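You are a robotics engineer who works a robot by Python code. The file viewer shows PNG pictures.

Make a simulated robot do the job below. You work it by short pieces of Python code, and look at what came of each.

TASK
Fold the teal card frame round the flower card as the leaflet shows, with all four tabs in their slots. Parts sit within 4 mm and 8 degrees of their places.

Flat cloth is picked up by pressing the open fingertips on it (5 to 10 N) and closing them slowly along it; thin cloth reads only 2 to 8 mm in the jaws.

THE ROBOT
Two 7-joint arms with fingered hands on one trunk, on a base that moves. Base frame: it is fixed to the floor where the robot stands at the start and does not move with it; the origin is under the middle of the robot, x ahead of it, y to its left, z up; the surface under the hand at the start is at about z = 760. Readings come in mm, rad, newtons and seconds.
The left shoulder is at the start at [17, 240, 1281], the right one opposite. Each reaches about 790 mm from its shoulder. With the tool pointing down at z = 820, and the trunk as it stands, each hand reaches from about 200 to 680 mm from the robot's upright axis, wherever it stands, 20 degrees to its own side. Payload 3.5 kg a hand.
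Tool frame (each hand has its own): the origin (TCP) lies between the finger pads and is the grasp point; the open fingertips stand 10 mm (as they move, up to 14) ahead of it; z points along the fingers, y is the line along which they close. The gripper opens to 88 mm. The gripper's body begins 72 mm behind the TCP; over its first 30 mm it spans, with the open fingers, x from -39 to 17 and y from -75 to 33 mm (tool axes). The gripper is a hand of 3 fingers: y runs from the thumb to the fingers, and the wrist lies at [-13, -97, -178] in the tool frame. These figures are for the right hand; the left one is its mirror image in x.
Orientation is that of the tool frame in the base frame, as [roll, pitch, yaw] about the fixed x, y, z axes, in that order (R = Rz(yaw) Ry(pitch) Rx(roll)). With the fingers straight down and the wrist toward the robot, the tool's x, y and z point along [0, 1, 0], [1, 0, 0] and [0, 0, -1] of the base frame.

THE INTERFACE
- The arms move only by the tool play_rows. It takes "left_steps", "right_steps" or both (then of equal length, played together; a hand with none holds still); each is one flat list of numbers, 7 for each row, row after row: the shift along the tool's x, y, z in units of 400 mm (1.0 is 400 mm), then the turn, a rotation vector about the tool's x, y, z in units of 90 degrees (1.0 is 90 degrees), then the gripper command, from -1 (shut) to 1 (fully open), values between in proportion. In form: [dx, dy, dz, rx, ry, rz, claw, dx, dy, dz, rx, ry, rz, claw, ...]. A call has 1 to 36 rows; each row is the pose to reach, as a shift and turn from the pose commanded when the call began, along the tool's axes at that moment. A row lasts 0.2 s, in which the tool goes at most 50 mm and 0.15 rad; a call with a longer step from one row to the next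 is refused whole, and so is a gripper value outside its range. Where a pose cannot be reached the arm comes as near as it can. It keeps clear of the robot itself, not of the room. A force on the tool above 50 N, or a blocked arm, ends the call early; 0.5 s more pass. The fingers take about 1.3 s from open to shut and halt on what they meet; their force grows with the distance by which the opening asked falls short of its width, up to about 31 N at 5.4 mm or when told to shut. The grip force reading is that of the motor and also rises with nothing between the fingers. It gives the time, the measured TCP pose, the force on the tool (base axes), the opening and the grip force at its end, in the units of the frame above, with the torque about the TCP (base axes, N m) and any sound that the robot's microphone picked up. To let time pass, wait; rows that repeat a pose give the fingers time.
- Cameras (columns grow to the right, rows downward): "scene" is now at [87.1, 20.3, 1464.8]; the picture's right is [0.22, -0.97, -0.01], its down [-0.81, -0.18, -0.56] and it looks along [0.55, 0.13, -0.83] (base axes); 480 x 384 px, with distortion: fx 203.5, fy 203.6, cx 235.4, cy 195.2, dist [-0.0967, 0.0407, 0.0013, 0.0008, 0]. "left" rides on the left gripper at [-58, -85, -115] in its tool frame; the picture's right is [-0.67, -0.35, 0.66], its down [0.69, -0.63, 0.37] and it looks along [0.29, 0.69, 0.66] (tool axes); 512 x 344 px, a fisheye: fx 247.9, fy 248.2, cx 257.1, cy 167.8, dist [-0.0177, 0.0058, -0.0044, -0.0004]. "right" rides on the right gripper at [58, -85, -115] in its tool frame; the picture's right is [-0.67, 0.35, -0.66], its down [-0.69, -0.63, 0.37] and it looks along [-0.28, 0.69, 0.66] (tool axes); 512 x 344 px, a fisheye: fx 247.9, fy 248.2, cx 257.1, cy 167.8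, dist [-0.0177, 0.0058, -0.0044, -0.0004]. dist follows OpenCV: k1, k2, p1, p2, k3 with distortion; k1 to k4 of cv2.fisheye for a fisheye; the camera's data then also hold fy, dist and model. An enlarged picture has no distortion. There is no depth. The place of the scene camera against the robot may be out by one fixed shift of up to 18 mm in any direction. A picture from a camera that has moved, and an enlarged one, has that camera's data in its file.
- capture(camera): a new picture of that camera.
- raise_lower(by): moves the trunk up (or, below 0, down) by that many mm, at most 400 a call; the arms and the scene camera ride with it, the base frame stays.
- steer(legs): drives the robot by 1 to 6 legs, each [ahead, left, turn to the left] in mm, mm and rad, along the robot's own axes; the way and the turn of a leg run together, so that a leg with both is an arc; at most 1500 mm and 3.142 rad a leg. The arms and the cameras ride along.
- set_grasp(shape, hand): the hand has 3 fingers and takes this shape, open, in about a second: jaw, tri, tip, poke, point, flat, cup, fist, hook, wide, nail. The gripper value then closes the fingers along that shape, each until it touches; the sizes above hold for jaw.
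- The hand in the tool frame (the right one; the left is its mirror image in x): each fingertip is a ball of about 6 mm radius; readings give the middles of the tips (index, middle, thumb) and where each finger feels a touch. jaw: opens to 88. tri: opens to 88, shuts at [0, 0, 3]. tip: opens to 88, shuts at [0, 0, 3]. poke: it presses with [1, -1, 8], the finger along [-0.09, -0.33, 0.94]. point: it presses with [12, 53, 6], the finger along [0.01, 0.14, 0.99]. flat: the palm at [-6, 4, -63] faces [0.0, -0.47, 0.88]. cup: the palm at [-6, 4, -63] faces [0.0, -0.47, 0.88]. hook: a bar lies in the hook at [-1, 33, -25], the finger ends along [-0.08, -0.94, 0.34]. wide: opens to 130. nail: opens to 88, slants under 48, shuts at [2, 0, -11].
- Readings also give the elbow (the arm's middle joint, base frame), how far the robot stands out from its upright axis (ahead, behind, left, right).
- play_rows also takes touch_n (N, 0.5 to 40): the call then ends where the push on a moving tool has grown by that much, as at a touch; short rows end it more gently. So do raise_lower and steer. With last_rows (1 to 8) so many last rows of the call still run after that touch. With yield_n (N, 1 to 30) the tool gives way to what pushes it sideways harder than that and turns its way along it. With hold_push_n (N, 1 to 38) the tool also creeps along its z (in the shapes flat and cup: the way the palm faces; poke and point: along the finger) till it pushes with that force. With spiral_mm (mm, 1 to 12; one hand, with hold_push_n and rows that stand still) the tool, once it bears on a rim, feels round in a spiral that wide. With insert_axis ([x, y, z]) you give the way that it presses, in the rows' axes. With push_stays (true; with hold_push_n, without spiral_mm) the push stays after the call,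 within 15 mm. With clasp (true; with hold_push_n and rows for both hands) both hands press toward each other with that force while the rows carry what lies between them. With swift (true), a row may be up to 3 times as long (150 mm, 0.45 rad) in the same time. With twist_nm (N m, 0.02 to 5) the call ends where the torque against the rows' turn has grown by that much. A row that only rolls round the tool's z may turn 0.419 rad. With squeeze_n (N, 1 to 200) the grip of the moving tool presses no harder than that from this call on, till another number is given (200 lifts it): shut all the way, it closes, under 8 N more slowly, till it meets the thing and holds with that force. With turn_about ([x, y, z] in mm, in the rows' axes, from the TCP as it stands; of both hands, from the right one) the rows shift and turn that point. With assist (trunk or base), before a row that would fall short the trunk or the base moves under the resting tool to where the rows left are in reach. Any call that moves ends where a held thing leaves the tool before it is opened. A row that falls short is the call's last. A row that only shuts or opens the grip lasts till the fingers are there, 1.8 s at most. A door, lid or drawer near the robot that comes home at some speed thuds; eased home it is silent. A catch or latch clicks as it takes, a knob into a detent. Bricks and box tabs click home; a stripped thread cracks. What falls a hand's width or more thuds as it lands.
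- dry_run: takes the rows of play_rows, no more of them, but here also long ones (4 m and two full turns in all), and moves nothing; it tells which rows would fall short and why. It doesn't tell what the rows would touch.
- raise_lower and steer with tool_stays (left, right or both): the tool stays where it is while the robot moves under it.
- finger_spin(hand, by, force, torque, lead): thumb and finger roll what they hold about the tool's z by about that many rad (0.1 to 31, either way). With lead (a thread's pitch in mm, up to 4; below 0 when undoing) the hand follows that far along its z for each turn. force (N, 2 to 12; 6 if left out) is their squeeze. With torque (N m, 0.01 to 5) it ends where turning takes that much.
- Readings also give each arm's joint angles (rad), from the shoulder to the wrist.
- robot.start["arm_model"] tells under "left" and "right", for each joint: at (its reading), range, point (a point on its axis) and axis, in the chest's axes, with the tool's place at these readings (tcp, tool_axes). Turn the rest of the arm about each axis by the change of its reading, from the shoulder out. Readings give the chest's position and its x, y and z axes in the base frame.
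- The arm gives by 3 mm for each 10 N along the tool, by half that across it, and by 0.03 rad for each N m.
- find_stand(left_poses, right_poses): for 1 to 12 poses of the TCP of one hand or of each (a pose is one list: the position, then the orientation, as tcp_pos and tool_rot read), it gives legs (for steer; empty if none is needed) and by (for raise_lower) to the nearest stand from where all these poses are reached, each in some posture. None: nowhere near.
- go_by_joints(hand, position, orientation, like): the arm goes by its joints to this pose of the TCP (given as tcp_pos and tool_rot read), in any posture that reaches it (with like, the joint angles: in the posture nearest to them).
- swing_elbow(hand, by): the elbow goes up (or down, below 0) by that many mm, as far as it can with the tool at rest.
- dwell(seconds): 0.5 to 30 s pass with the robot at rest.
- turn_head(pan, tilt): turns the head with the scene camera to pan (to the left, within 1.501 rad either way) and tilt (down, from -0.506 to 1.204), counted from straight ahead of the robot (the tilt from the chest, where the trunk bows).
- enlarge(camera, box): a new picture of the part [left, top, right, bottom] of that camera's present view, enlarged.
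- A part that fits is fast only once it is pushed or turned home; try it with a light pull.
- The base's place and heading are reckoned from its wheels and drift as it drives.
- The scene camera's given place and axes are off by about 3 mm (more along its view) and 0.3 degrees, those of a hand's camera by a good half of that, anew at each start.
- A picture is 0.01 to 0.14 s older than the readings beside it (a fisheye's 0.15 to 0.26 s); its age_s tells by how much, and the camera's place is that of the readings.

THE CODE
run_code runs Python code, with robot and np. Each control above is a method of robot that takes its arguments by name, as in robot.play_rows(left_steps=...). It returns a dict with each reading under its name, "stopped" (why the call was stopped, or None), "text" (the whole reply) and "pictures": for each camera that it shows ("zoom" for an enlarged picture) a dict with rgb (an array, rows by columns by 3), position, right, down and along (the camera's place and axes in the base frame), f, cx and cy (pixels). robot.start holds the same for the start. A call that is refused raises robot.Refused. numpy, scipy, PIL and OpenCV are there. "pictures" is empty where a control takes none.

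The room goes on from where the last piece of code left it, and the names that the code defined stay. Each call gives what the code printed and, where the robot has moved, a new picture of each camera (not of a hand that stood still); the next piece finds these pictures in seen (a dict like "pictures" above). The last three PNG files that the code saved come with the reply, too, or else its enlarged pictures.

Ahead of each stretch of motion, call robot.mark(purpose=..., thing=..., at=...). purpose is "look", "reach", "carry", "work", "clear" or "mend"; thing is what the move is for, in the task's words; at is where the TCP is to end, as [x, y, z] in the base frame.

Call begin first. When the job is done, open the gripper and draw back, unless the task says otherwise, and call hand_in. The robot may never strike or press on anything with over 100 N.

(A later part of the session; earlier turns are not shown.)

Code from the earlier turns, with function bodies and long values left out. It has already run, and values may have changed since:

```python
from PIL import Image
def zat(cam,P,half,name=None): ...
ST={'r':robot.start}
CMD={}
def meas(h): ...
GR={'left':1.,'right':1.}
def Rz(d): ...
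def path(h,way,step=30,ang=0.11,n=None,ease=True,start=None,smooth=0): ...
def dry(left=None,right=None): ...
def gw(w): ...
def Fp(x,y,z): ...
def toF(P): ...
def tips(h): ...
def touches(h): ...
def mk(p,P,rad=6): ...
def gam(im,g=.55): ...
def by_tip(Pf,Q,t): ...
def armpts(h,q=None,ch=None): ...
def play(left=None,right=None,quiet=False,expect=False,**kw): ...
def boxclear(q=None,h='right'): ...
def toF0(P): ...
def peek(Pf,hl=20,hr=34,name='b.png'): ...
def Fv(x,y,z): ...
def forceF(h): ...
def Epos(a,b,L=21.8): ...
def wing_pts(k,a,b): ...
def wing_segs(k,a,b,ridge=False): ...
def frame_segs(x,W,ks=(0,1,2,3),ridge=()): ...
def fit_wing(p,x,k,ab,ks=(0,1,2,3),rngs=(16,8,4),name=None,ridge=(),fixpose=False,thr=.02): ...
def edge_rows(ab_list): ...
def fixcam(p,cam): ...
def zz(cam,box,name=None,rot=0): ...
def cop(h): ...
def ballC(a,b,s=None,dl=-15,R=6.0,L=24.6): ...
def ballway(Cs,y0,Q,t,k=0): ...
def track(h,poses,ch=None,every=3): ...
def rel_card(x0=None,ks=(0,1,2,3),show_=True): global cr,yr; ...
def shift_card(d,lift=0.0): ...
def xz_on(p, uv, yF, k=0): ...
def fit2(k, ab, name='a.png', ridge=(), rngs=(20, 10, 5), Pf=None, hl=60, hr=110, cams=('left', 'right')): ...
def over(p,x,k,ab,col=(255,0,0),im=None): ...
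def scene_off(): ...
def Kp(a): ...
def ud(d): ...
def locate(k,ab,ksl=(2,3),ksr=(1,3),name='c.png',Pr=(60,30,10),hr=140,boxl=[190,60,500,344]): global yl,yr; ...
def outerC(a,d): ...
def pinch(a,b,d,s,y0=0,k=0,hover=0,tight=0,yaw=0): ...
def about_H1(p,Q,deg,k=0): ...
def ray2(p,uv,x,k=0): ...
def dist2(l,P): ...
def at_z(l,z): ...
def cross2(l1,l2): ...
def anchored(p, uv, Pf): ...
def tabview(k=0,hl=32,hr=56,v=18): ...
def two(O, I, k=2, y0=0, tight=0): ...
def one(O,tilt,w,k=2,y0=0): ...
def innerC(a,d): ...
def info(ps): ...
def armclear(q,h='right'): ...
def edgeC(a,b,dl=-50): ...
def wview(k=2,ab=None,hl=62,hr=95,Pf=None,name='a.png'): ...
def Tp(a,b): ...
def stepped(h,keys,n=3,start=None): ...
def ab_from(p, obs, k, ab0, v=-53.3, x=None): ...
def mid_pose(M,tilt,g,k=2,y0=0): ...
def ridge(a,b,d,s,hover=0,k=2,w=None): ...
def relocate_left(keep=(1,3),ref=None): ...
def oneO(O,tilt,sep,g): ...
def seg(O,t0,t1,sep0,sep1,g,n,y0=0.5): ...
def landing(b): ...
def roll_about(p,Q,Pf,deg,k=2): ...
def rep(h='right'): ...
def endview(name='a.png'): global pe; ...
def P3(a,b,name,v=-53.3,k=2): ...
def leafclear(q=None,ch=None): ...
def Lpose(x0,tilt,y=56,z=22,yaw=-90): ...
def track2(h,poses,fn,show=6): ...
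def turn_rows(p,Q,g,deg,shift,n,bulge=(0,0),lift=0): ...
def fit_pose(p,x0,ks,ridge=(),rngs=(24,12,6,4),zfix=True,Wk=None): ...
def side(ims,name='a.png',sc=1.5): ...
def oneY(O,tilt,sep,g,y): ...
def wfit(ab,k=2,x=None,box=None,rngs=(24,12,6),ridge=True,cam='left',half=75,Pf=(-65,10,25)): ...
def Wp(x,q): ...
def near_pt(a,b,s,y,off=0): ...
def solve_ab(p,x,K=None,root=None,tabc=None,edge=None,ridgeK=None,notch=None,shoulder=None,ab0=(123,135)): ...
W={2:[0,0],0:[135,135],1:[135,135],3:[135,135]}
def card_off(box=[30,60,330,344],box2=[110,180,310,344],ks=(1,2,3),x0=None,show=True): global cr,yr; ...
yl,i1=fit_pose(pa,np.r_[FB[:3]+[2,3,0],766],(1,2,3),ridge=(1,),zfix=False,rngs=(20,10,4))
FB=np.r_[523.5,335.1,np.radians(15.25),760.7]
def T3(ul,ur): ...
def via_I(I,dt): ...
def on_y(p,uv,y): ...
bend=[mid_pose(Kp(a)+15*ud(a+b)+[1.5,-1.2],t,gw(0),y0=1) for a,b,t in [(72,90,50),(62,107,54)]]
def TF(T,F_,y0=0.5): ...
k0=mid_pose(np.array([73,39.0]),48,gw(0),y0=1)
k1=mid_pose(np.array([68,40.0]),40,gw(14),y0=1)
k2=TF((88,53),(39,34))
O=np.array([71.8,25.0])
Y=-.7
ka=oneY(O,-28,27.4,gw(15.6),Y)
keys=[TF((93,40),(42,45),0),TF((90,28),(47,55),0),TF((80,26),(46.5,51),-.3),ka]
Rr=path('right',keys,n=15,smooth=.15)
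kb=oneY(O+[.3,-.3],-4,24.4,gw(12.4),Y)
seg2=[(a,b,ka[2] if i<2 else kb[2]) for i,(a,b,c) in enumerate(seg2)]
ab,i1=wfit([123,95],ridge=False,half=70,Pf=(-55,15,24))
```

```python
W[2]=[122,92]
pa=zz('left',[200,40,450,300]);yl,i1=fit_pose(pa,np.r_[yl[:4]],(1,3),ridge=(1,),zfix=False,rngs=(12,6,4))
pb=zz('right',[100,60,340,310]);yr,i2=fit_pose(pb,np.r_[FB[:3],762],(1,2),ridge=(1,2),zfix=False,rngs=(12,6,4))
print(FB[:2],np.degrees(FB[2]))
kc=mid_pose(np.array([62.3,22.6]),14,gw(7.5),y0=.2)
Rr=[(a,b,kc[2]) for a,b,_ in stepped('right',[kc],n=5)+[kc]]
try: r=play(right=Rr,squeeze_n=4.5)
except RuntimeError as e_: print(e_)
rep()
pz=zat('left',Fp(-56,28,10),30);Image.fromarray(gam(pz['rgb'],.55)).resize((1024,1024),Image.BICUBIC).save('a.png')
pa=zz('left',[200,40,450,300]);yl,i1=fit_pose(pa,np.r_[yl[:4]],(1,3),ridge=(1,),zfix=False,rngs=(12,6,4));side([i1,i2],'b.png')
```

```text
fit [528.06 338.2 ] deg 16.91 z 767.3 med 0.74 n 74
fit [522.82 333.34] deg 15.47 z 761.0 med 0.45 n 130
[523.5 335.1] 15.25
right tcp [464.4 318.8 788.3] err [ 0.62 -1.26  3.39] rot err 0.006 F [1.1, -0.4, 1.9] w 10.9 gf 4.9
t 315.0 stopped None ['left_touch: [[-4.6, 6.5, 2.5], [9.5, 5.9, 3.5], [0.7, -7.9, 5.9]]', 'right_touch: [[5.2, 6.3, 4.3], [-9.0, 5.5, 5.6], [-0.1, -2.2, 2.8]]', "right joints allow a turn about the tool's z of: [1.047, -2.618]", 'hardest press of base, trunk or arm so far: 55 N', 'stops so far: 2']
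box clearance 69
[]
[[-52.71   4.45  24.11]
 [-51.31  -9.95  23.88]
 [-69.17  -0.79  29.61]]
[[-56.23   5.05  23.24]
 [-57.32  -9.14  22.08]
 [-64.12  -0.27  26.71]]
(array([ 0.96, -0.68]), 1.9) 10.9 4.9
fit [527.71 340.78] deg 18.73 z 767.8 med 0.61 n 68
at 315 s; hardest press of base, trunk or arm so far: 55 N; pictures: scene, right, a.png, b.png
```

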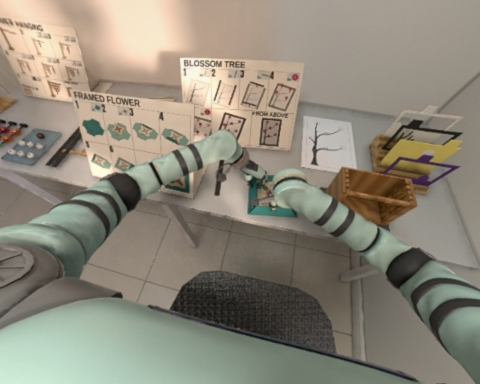

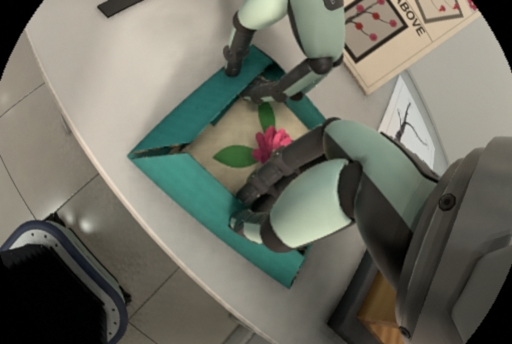

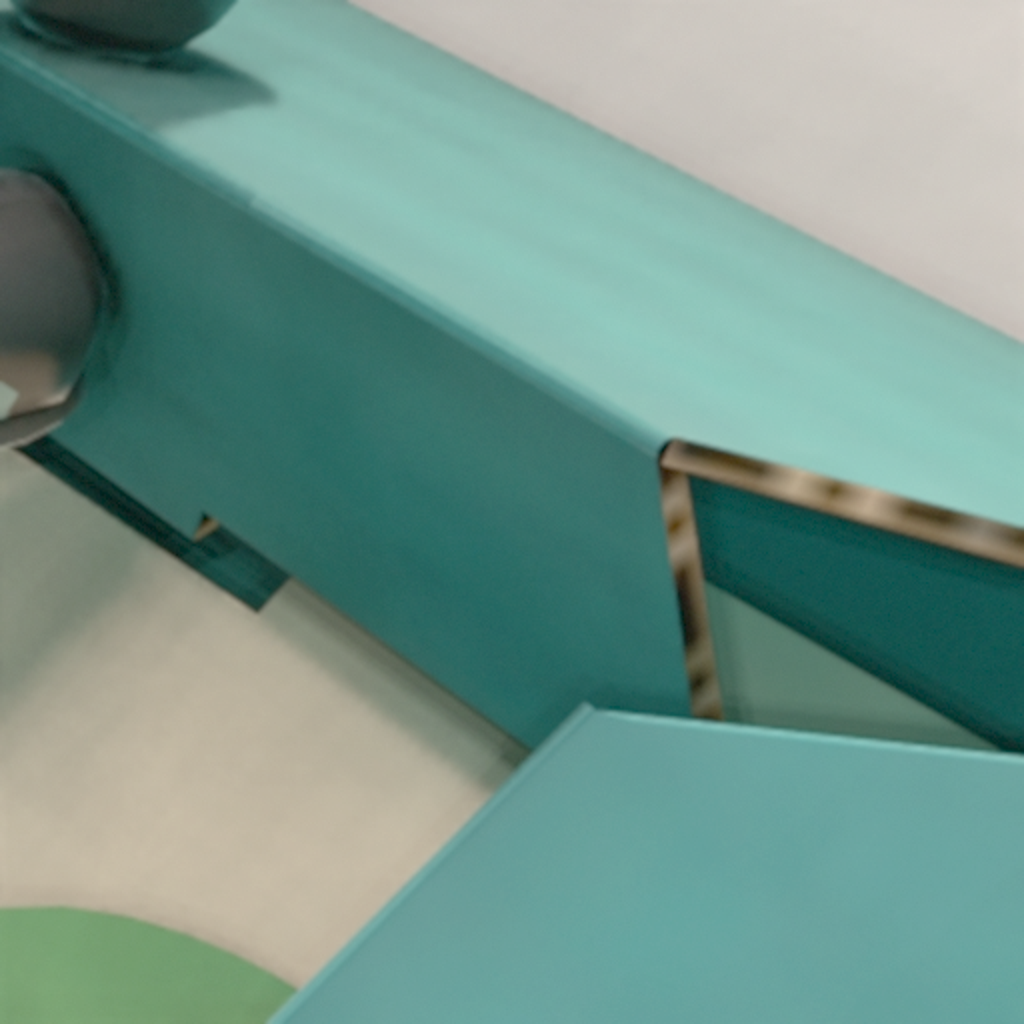

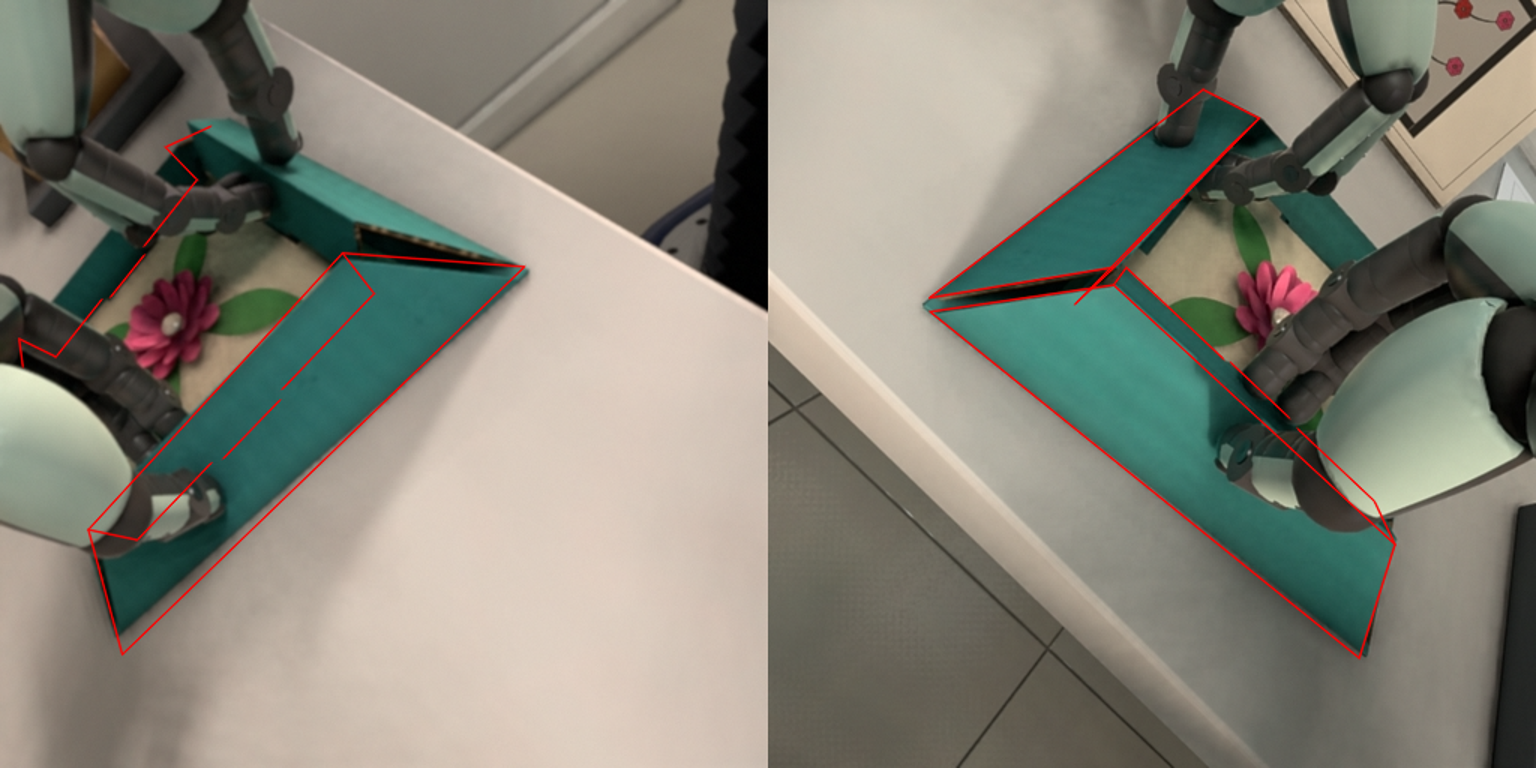

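```python
yl=np.r_[525.7,335.4,np.radians(15.4),764.2]
kw=dict(K=(672,456),root=(203,513),tabc=(193,540),edge=(706,715),shoulder=(528,748))
ab=solve_ab(pz,yl,ridgeK=(587,706),**kw)
ab=solve_ab(pz,yl,ridgeK=(587,706),notch=(258,610),**kw)
yl_,i1=fit_pose(pa,yl,(1,3),ridge=(1,),zfix=False,rngs=(8,4))
ab=solve_ab(pz,yl_,ridgeK=(587,706),**kw)
side([i1],'b.png',sc=2)
```

```text
H1 123.3 H2 126.8 shift [ 1.98 28.29] res [-1.19 -0.51 -0.12  3.26 -2.89  0.17  0.88  0.73] tab [52.86  6.1 ] lands 52.321935696238114
H1 123.2 H2 127.1 shift [-1.36 27.78] res [-4.17 -1.85  0.29  3.56 -2.36 -1.71 -2.46  0.22 18.57  6.47] tab [52.96  6.1 ] lands 52.41871254137914
fit [526.24 337.39] deg 16.13 z 766.2 med 0.56 n 71
H1 123.6 H2 128.0 shift [12.88 34.75] res [-4.68 -1.53 -3.59 -0.9   0.35  6.25  0.96 -0.75] tab [53.31  5.79] lands 52.81431138969649
at 315 s; hardest press of base, trunk or arm so far: 55 N; pictures: b.png
```

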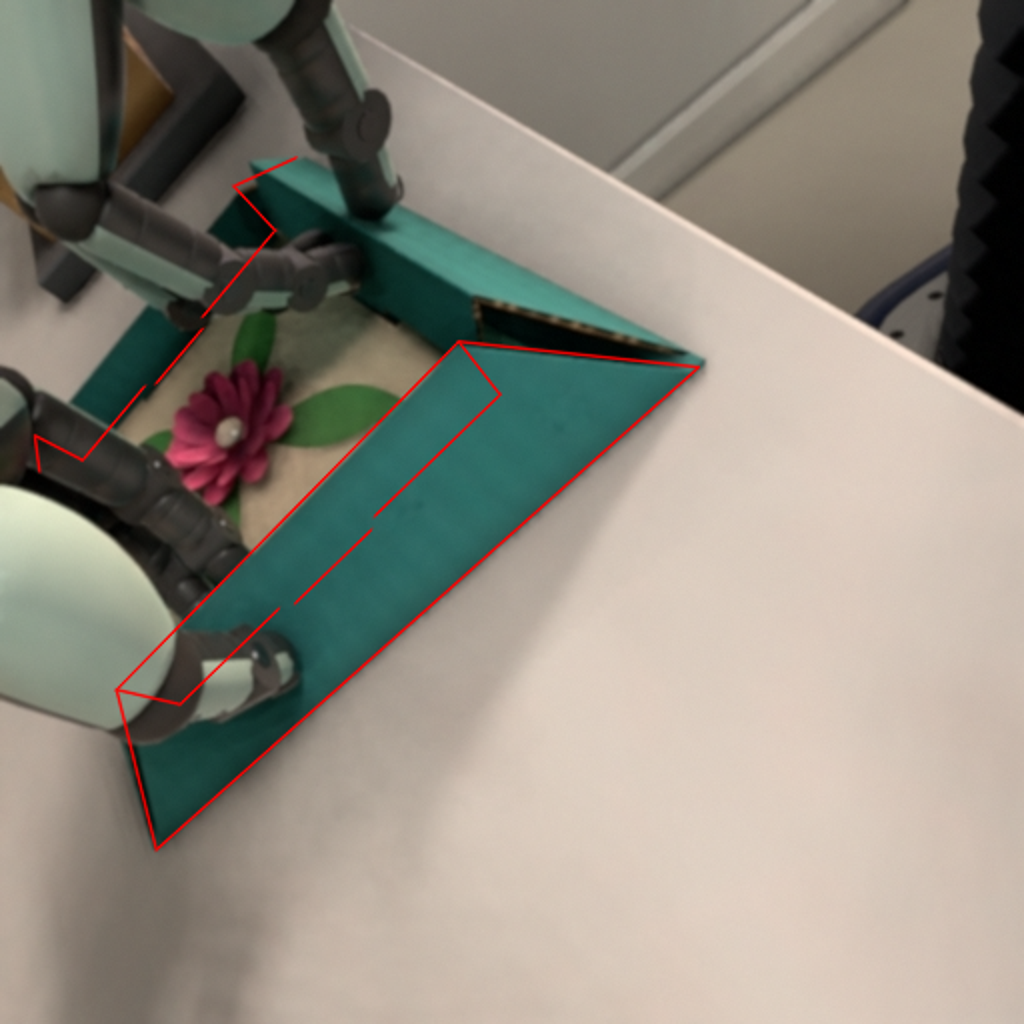

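```python
FB=np.r_[523.0,334.0,np.radians(15.4),760.7]
p,Q=CMD['right'];g=GR['right']
Rr=[]
for a in (.3,.65,1,1):
    p1,Q1=roll_about(p,Q,toF(p),2.5*a);Rr.append((*about_H1(p1,Q1,4*a,k=2),g))
robot.mark(purpose='work',thing='right tab of the teal card frame',at=list(Rr[-1][0]))
try: r=play(right=Rr,squeeze_n=5.5)
except RuntimeError as e_: print(e_)
rep()
pz=zat('left',Fp(-56,28,10),30);Image.fromarray(gam(pz['rgb'],.55)).resize((1024,1024),Image.BICUBIC).save('a.png')
```

```text
right tcp [465.  319.6 785.2] err [-0.41 -0.91  1.69] rot err 0.001 F [0.6, 0.5, 1.8] w 8.9 gf 5.4
t 316.1 stopped None ['left_touch: [[-5.3, 6.0, 2.7], [9.4, 5.6, 2.8], [0.6, -7.5, 5.7]]', 'right_touch: [[4.8, 3.8, 3.4], [-8.9, 5.2, 4.9], [-0.3, -2.2, 3.2]]', "right joints allow a turn about the tool's z of: [0.873, -2.269]", 'hardest press of base, trunk or arm so far: 55 N', 'stops so far: 2']
box clearance 59
[]
[[-52.65   6.5   20.16]
 [-52.56  -7.2   20.23]
 [-67.26   1.44  27.11]]
[[-57.36   6.31  21.28]
 [-56.61  -7.4   19.4 ]
 [-62.92   1.23  23.57]]
(array([0.71, 0.32]), 1.8) 8.9 5.4
at 316 s; hardest press of base, trunk or arm so far: 55 N; pictures: scene, right, a.png
```

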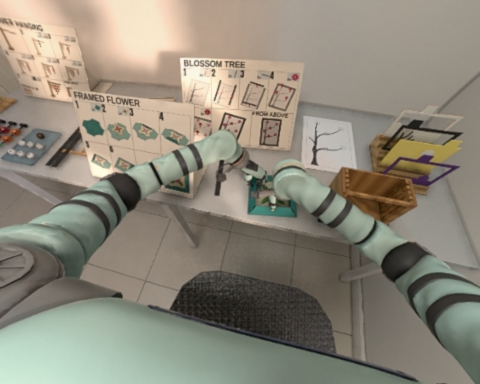

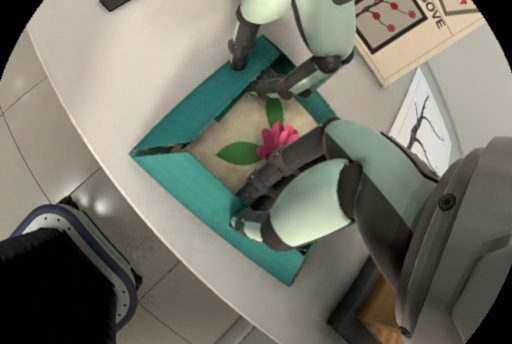

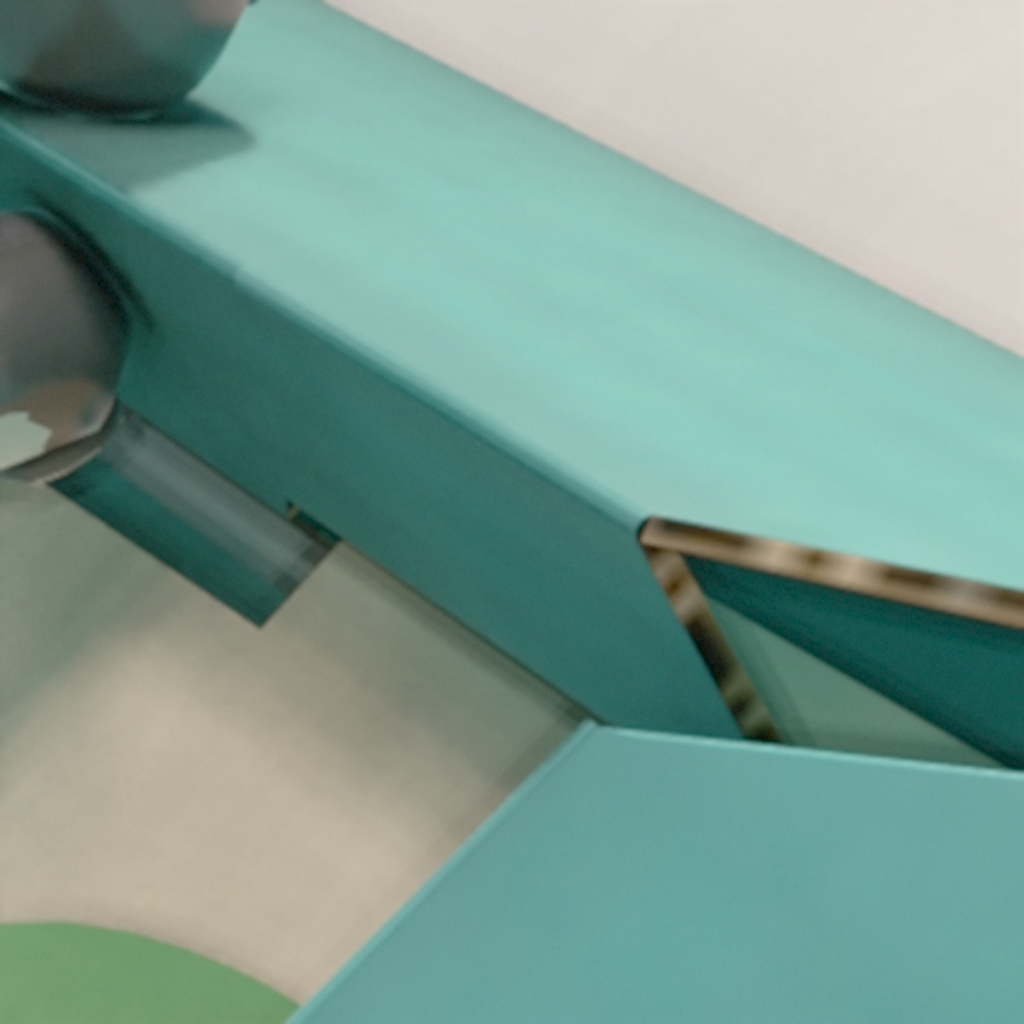

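```python
kw=dict(K=(650,532),root=(289,501),tabc=(287,517),edge=(762,738),shoulder=(598,722))
ab=solve_ab(pz,yl,ridgeK=(587,721),**kw);ab=solve_ab(pz,yl_,ridgeK=(587,721),**kw)
info([(*CMD['right'],GR['right']),(*meas('right'),GR['right'])])
```

```text
H1 127.0 H2 138.1 shift [ 5.63 27.82] res [-1.65 -1.09 -1.05  1.55  1.74 -3.04  3.04  1.49] tab [57.32  3.44] lands 57.14976351039475
H1 127.3 H2 139.0 shift [16.73 34.58] res [-4.43 -0.67 -4.39 -2.4   4.77  2.6   3.34  0.32] tab [57.7   3.29] lands 57.54743874777371
    [-59.11   2.29  24.11] tilt 21 w 7.5
    [-59.74   1.52  25.8 ] tilt 20 w 7.5
at 316 s; hardest press of base, trunk or arm so far: 55 N; pictures: none, as the robot has not moved
```

```python
p,Q=CMD['right'];g=GR['right']
Rr=[(about_H1(p,Q,d_,k=2)[0],Q,g) for d_ in (.7,1.4,1.4)]
try: r=play(right=Rr,squeeze_n=4.0)
except RuntimeError as e_: print(e_)
rep()
pz=zat('left',Fp(-56,28,10),30);Image.fromarray(gam(pz['rgb'],.55)).resize((1024,1024),Image.BICUBIC).save('a.png')
```

```text
right tcp [466.2 320.5 785.5] err [ 0.25 -0.16  2.51] rot err 0.002 F [1.6, -0.5, 3.7] w 5.7 gf 1.3
t 317.2 stopped None ['left_touch: [[-5.5, 5.9, 3.2], [9.3, 5.8, 2.4], [-0.9, -7.2, 5.9]]', 'right_touch: [[4.5, 4.2, 5.6], [-9.2, 3.5, 5.4], [-0.2, -1.9, 4.3]]', "right joints allow a turn about the tool's z of: [0.873, -2.269]", 'hardest press of base, trunk or arm so far: 55 N', 'stops so far: 2']
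box clearance 58
[]
[[-51.2    6.54  20.02]
 [-51.18  -6.66  20.53]
 [-65.88   2.6   26.78]]
[[-56.35   6.56  19.38]
 [-57.    -7.14  19.82]
 [-61.63   1.88  22.74]]
(array([ 1.41, -0.91]), 3.7) 5.7 1.3
at 317 s; hardest press of base, trunk or arm so far: 55 N; pictures: scene, right, a.png
```

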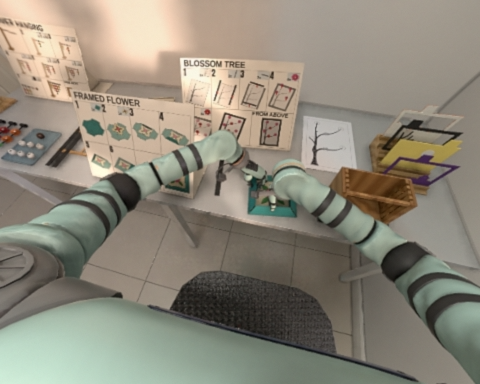

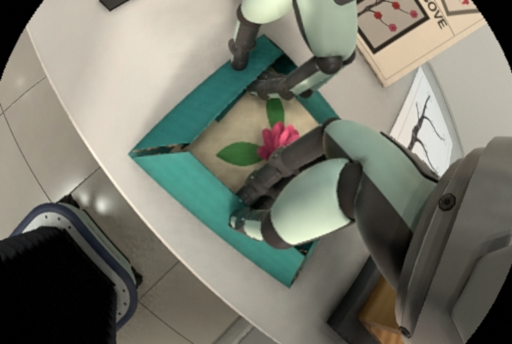

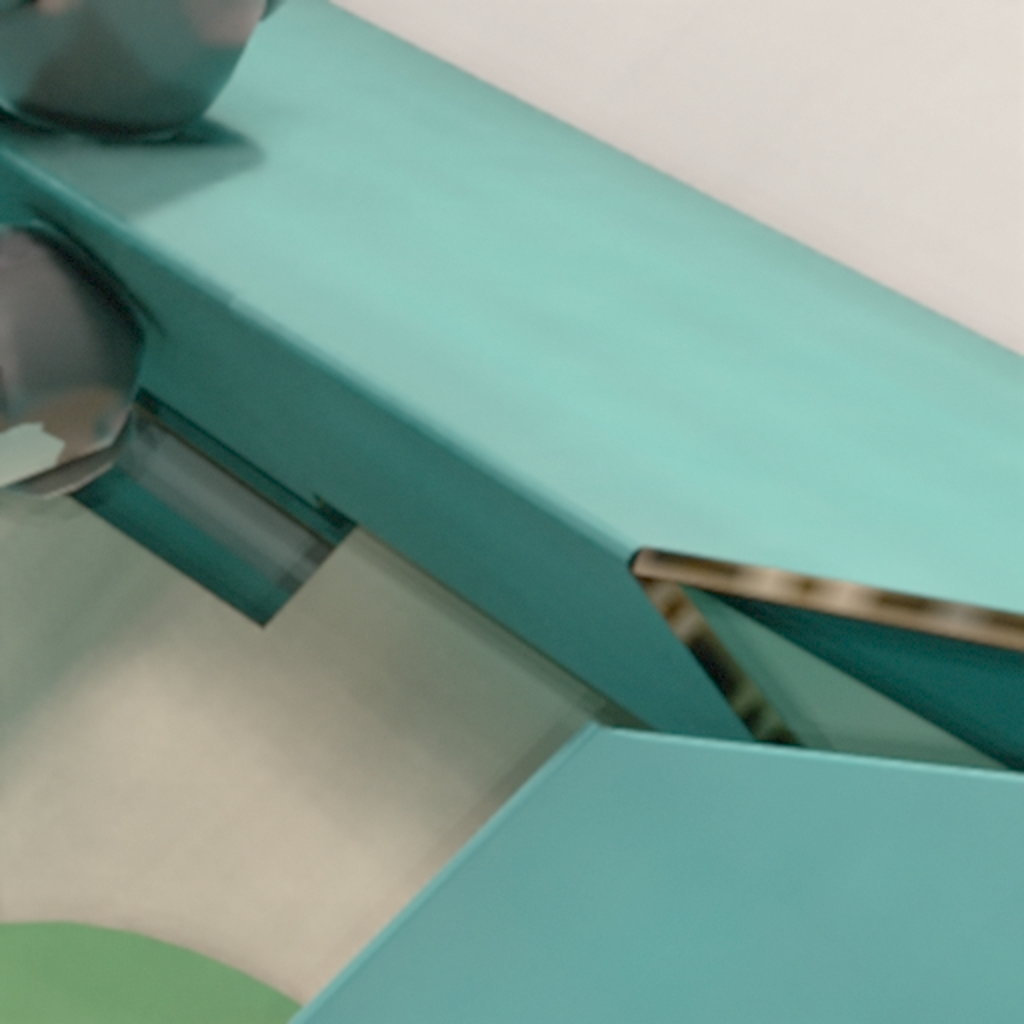

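```python
p,Q=CMD['right'];g=gw(10.6)
Rr=[(p+Q[:,1]*.6,Q,g)]*3
try: r=play(right=Rr,squeeze_n=4.0)
except RuntimeError as e_: print(e_)
rep()
pz=zat('left',Fp(-56,28,10),30);Image.fromarray(gam(pz['rgb'],.55)).resize((1024,1024),Image.BICUBIC).save('a.png')
```

```text
right tcp [466.1 320.7 783.8] err [-0.39 -0.11  1.02] rot err 0.003 F [-0.5, 0.2, 0.4] w 9.9 gf 0.1
t 318.0 stopped None ['left_touch: [[-5.1, 6.2, 3.7], [9.2, 6.4, 3.4], [-0.6, -7.7, 5.6]]', 'right_touch: [[4.7, 6.3, 5.7], -, [0.3, -3.7, 3.6]]', "right joints allow a turn about the tool's z of: [0.873, -2.269]", 'hardest press of base, trunk or arm so far: 55 N', 'stops so far: 2']
box clearance 58
[]
[[-49.27   6.83  17.58]
 [-48.82  -6.97  17.29]
 [-67.29   1.44  26.02]]
[[-54.46   6.96  16.85]
 [-63.11   2.61  22.32]]
(array([-0.43,  0.33]), 0.4) 9.9 0.1
at 318 s; hardest press of base, trunk or arm so far: 55 N; pictures: scene, right, a.png
```

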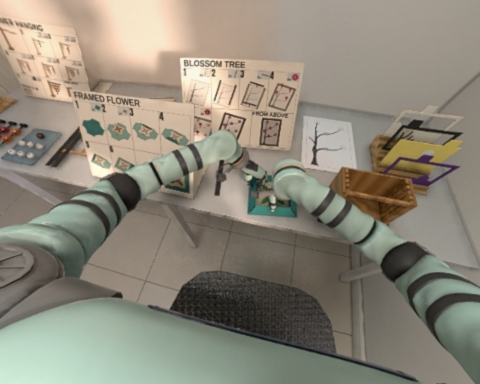

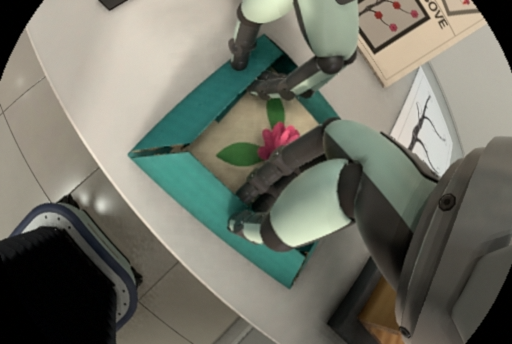

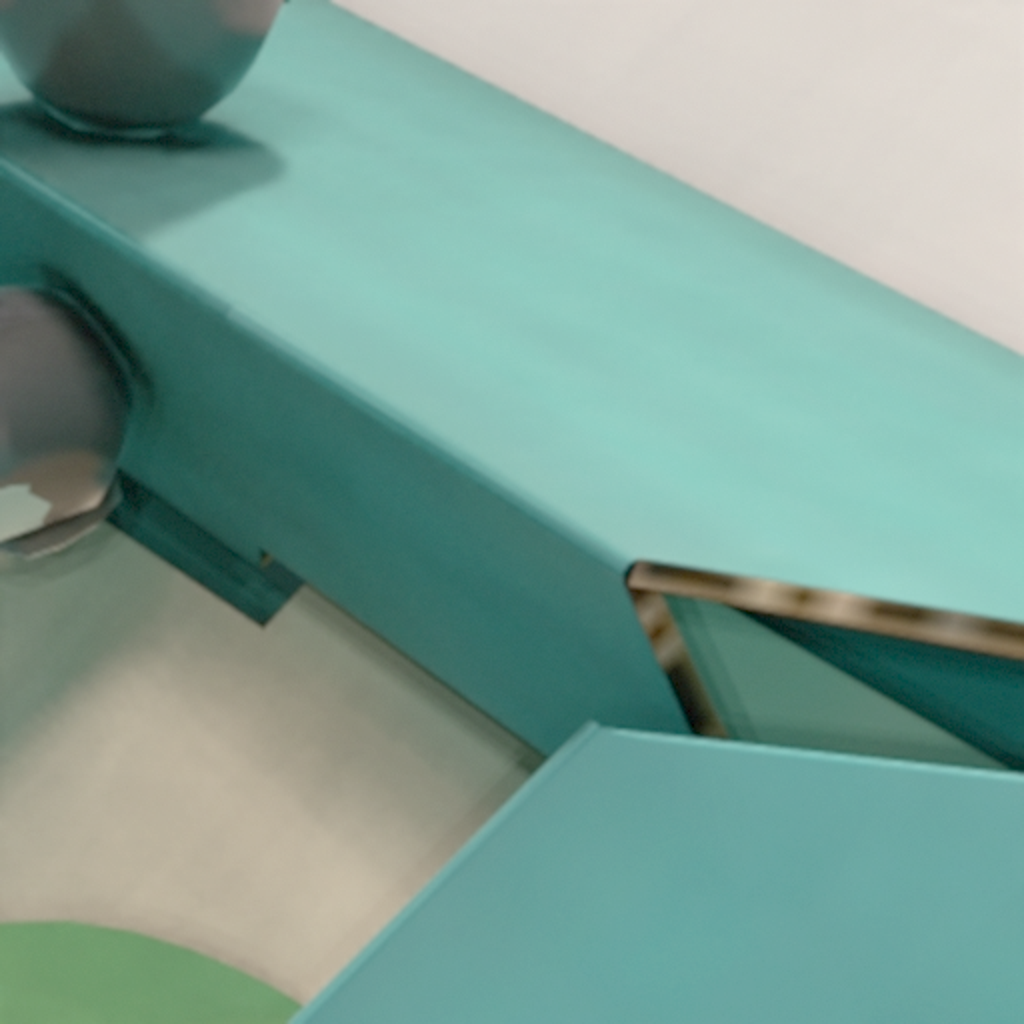

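```python
kw=dict(K=(636,576),root=(262,549),tabc=(260,567),edge=(712,733),shoulder=(545,755))
ab=solve_ab(pz,yl,ridgeK=(592,722),**kw)
```

```text
H1 129.8 H2 132.3 shift [11.71 27.16] res [ 0.35 -1.03 -0.14  2.69 -0.21 -4.12  2.01  1.22] tab [54.73  2.54] lands 54.65524256511971
at 318 s; hardest press of base, trunk or arm so far: 55 N; pictures: none, as the robot has not moved
```

```python
p,Q=CMD['right'];g=GR['right']
Rr=[(p+Fv(-.05,0,-1)*d_,Q,g) for d_ in (1,2,3,4,4.4,4.4)]
try: r=play(right=Rr,squeeze_n=5)
except RuntimeError as e_: print(e_)
rep()
pz=zat('left',Fp(-56,28,10),30);Image.fromarray(gam(pz['rgb'],.55)).resize((1024,1024),Image.BICUBIC).save('a.png')
```

```text
right tcp [467.1 321.2 780.3] err [0.82 0.45 1.92] rot err 0.003 F [0.3, -0.5, 1.6] w 11.2 gf 0.1
t 319.8 stopped None ['left_touch: [[-5.4, 5.6, 3.2], [9.0, 5.9, 3.0], [-0.1, -7.8, 5.8]]', 'right_touch: [[5.2, 7.1, 5.4], [-8.9, 6.7, 5.1], [0.4, -4.0, 4.3]]', "right joints allow a turn about the tool's z of: [0.873, -2.269]", 'hardest press of base, trunk or arm so far: 55 N', 'stops so far: 2']
box clearance 58
[]
[[-48.18   7.05  14.08]
 [-47.73  -6.76  13.79]
 [-66.19   1.66  22.52]]
[[-52.5    7.67  13.35]
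 [-52.85  -6.43  13.79]
 [-62.54   2.93  18.27]]
(array([ 0.16, -0.56]), 1.6) 11.2 0.1
at 320 s; hardest press of base, trunk or arm so far: 55 N; pictures: scene, right, a.png
```

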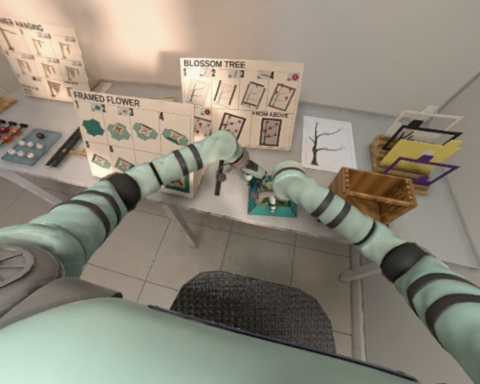

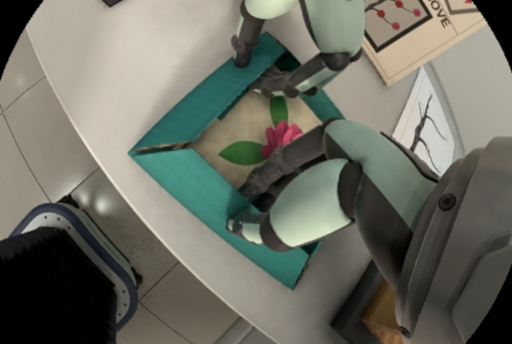

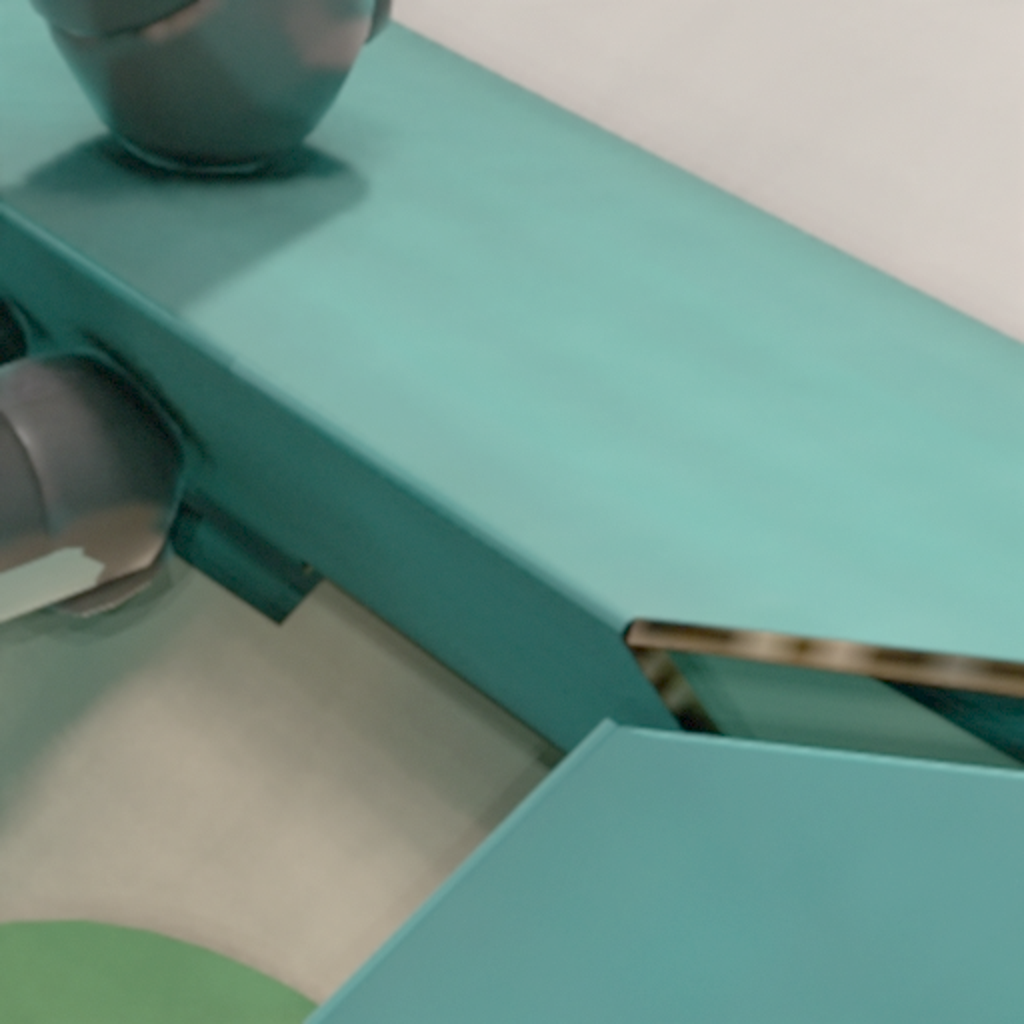

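```python
kw=dict(K=(635,634),root=(303,562),tabc=(304,572),edge=(698,730),shoulder=(566,750))
ab=solve_ab(pz,yl,ridgeK=(608,718),**kw)
p,Q=CMD['right'];g=GR['right']
Rr=[(p+Fv(0.05,0,-1)*d_,Q,g) for d_ in (.6,1.2,1.7,1.7)]
try: r=play(right=Rr,squeeze_n=6)
except RuntimeError as e_: print(e_)
rep()
pz=zat('left',Fp(-56,28,10),30);Image.fromarray(gam(pz['rgb'],.55)).resize((1024,1024),Image.BICUBIC).save('a.png')
```

```text
H1 134.0 H2 134.1 shift [13.09 26.85] res [-2.35 -0.61 -1.18  3.37 -1.84 -0.12  2.23  0.83] tab [55.44  0.65] lands 55.438710882137414
right tcp [465.9 320.3 778. ] err [-0.46 -0.47  1.32] rot err 0.003 F [0.0, 0.4, 1.1] w 9.2 gf 0.1
t 320.9 stopped None ['left_touch: [[-4.6, 6.5, 3.0], [9.3, 5.2, 2.8], [-0.3, -7.4, 5.9]]', 'right_touch: [[5.6, 5.7, 5.2], [-9.9, 6.0, 4.9], [-0.7, -5.0, 4.7]]', "right joints allow a turn about the tool's z of: [0.873, -2.269]", 'heard: click', 'hardest press of base, trunk or arm so far: 55 N', 'stops so far: 2']
box clearance 58
['heard: click']
[[-49.57   6.5   11.78]
 [-49.12  -7.31  11.49]
 [-68.5    2.31  20.34]]
[[-55.14   7.53  11.73]
 [-54.84  -7.97  11.92]
 [-65.02   1.29  15.95]]
(array([0.11, 0.39]), 1.1) 9.2 0.1
at 321 s; hardest press of base, trunk or arm so far: 55 N; pictures: scene, a.png
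```

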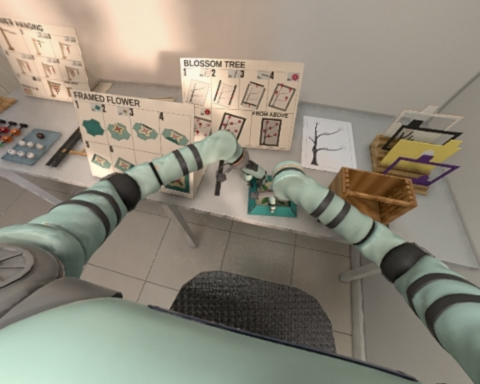

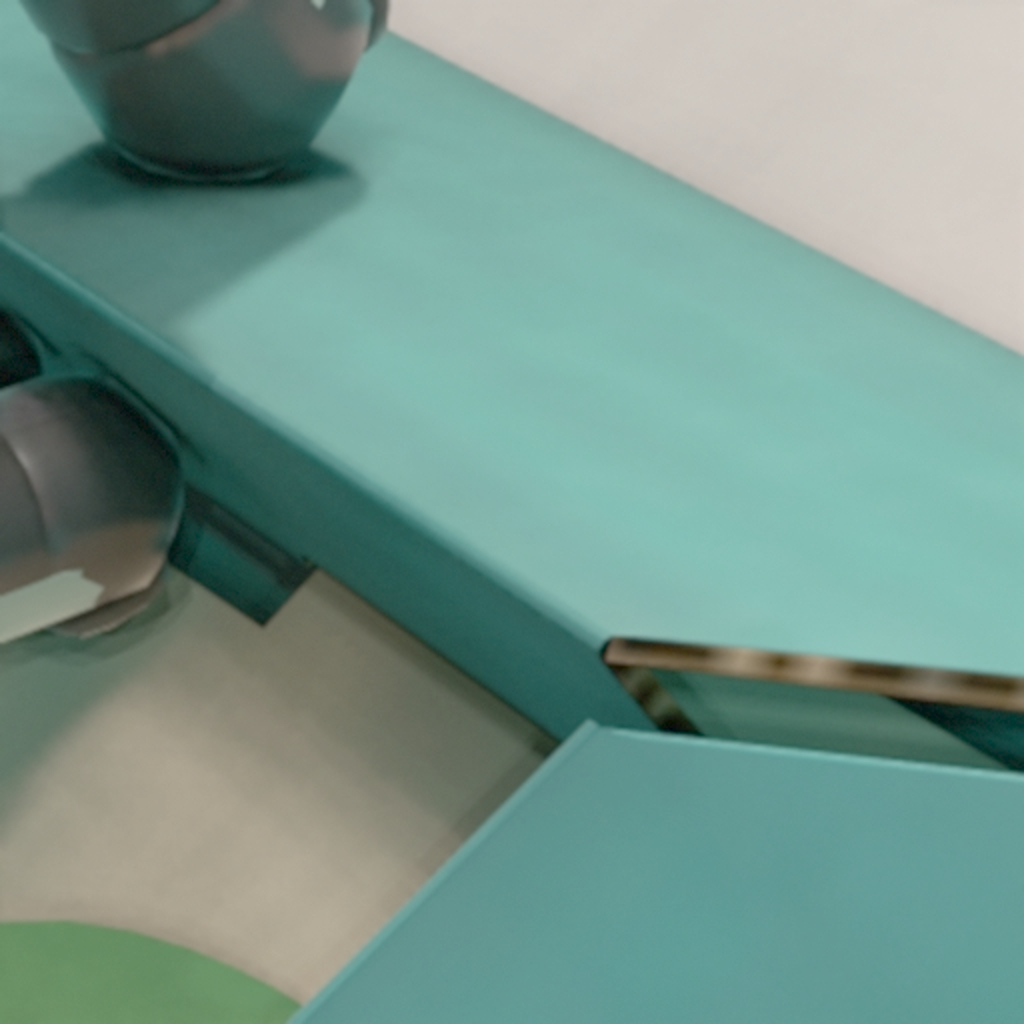

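```python
W={0:[135,135],1:[135,135],2:[135,135],3:[135,135]}
pr,Qr=CMD['right']
pl,Ql=CMD['left']
end_r=pr+Fv(-55,-45,105)
r1=[(pr+[0,0,1.5],Qr,gw(15)),(pr+[0,0,3.5],Qr,gw(20)),(pr+[0,0,7],Qr,gw(22))]
r2=path('right',[(pr+[0,0,42],Qr,gw(24)),(end_r,Qr,gw(70))],start=(r1[-1][0],Qr,r1[-1][2]),smooth=0.6,step=22)
rows=r1+r2
print(len(rows))
for p,Q,g in rows: print(np.round(toF(p),1),round((g+1)*44,1))
dry(right=rows)
track2('right',rows,boxclear)
```

```text
11
[-58.1   2.3  18.8] 15.0
[-58.1   2.3  20.8] 20.0
[-58.1   2.3  24.3] 22.0
[-58.1   2.3  36. ] 22.7
[-58.6   1.9  51.1] 23.5
[-64.3  -2.8  66. ] 29.0
[-75.5 -11.9  79.2] 38.5
[-86.9 -21.3  92.2] 48.1
[-97.4 -29.9 104.3] 56.9
[-106.3  -37.2  114.5] 64.3
[-113.1  -42.7  122.3] 70.0
every row is in reach
right fingertips at the last pose, as now bent (base frame): [[433.0, 270.0, 876.0], [437.0, 256.0, 876.0], [416.0, 260.0, 884.0]]
right clear [ 55.  56.  56.  58.  61.  67.  74.  84.  92.  98. 102. 102.] min 55 margin 0.43 err 0.0 [ 0.8   0.52 -0.84  2.08  1.55 -2.36  2.01]
at 321 s; hardest press of base, trunk or arm so far: 55 N; pictures: scene
```

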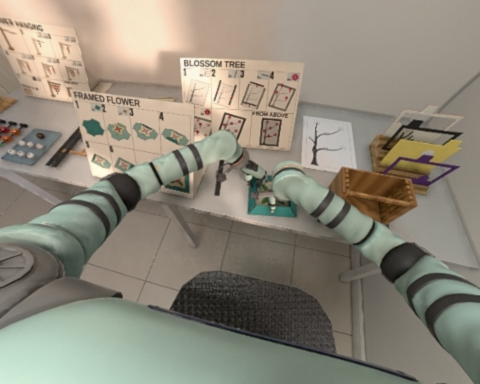

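```python
robot.mark(purpose="clear",thing="teal card frame",at=[float(v) for v in end_r])
r=play(right=rows)
rep('right')
zat('scene',Fp(0,0,0),60)
```

```text
right tcp [425.1 262.3 882.1] err [-0.19 -0.48  0.42] rot err 0.005 F [0.5, -0.9, -0.6] w 70.7 gf 0.0
t 323.6 stopped None ['left_touch: [[-4.7, 5.8, 3.3], [9.1, 6.1, 2.7], [0.4, -8.0, 6.3]]', "right joints allow a turn about the tool's z of: [1.571, -2.443]", 'hardest press of base, trunk or arm so far: 55 N', 'stops so far: 2']
box clearance 102
[]
[[ -76.28  -38.17  104.86]
 [ -76.84  -51.67  105.04]
 [-152.4   -43.17  134.08]]
[]
(array([ 0.24, -1.  ]), -0.6) 70.7 0.0
at 324 s; hardest press of base, trunk or arm so far: 55 N; pictures: scene, right, 940_zoom.png
```

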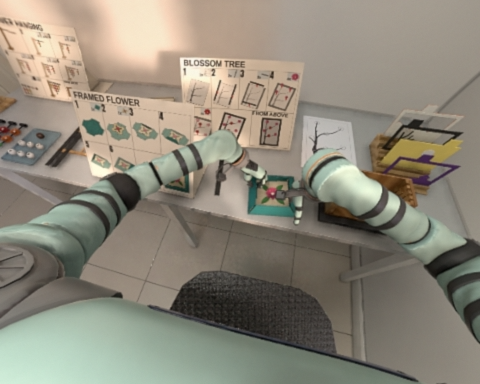

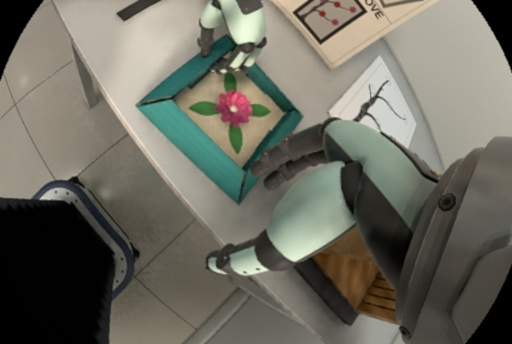

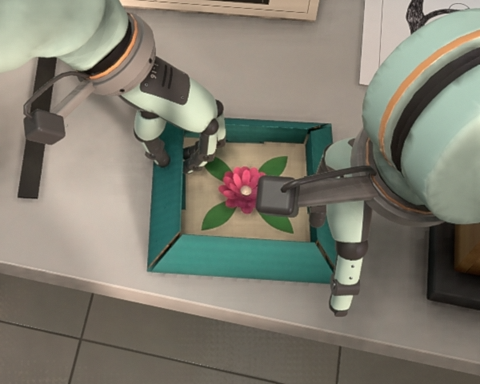

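```python
pl,Ql=CMD['left']
print(toF(pl), ST['r']['left_tcp_pos'] if 'left_tcp_pos' in ST['r'] else [k for k in ST['r'] if k.startswith('left')])
for d in [(-30,25,100),(-50,20,110),(-10,30,110),(-60,0,120),(-40,40,120)]:
    end_l=pl+Fv(*d)
    l1=[(pl+[0,0,2.5],Ql,gw(16)),(pl+[0,0,5],Ql,gw(22))]
    l2=path('left',[(pl+[0,0,36],Ql,gw(26)),(end_l,Ql,gw(70))],start=(l1[-1][0],Ql,l1[-1][2]),smooth=0.6,step=22)
    print(d);track2('left',l1+l2,leafclear)
```

```text
[21.84 61.2  19.5 ] [527.9, 397.3, 777.3]
(-30, 25, 100)
left clear [48. 48. 52. 58. 67. 77. 87. 93. 93.] min 48 margin 0.79 err 0.0 [ 0.88  0.75 -0.81  1.72  1.77 -1.33 -0.19]
(-50, 20, 110)
left clear [ 48.  48.  52.  58.  68.  82.  95. 107. 115. 115.] min 48 margin 0.70 err 0.0 [ 0.88  0.77 -0.82  1.82  1.75 -1.33 -0.1 ]
(-10, 30, 110)
left clear [48. 48. 52. 57. 61. 66. 72. 77. 80. 80.] min 48 margin 0.86 err 0.0 [ 0.92  0.74 -0.8   1.65  1.83 -1.36 -0.24]
(-60, 0, 120)
left clear [ 48.  48.  52.  58.  68.  82.  97. 111. 123. 132. 132.] min 48 margin 0.67 err 0.0 [ 0.92  0.73 -0.85  1.84  1.72 -1.34 -0.02]
(-40, 40, 120)
left clear [ 48.  48.  52.  57.  63.  72.  81.  89.  96. 101. 101.] min 48 margin 0.70 err 0.0 [ 0.88  0.82 -0.79  1.81  1.82 -1.35 -0.15]
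at 324 s; hardest press of base, trunk or arm so far: 55 N; pictures: none, as the robot has not moved
```

```python
end_l=pl+Fv(-40,45,120)
l1=[(pl+[0,0,2.5],Ql,gw(16)),(pl+[0,0,5],Ql,gw(22))]
l2=path('left',[(pl+[0,0,36],Ql,gw(26)),(end_l,Ql,gw(70))],start=(l1[-1][0],Ql,l1[-1][2]),smooth=0.6,step=22)
lrows=l1+l2
for p,Q,g in lrows: print(np.round(toF(p),1),round((g+1)*44,1))
robot.mark(purpose="clear",thing="teal card frame",at=[float(v) for v in end_l])
r=play(left=lrows)
rep('left')
zs=zat('scene',Fp(0,0,0),45)
zl=zat('left',Fp(0,0,0),100)
zr=zat('right',Fp(0,0,0),100)
```

```text
[21.8 61.2 22. ] 16.0
[21.8 61.2 24.5] 22.0
[21.8 61.2 36.6] 23.6
[20.9 62.3 52.1] 25.6
[15.7 68.1 68.4] 32.7
[ 7.8 76.9 84.9] 41.4
[ -0.   85.8 101.4] 50.1
[ -7.3  94.  116.7] 58.1
[-13.5 100.9 129.6] 64.8
[-18.2 106.2 139.5] 70.0
left tcp [477.2 432.  892.8] err [-0.09  0.44 -6.1 ] rot err 0.002 F [0.0, -1.4, 0.1] w 67.8 gf 0.0
t 326.1 stopped None ["left joints allow a turn about the tool's z of: [4.014, -1.92]", 'hardest press of base, trunk or arm so far: 55 N', 'stops so far: 2']
box clearance 100
[]
[[-24.66  66.53 130.34]
 [ -9.27  65.88 129.56]
 [-17.78 147.54 131.35]]
[]
(array([-0.37, -1.35]), 0.1) 67.8 0.0
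at 326 s; hardest press of base, trunk or arm so far: 55 N; pictures: scene, left, 944_zoom.png, 946_zoom.png, 948_zoom.png
```

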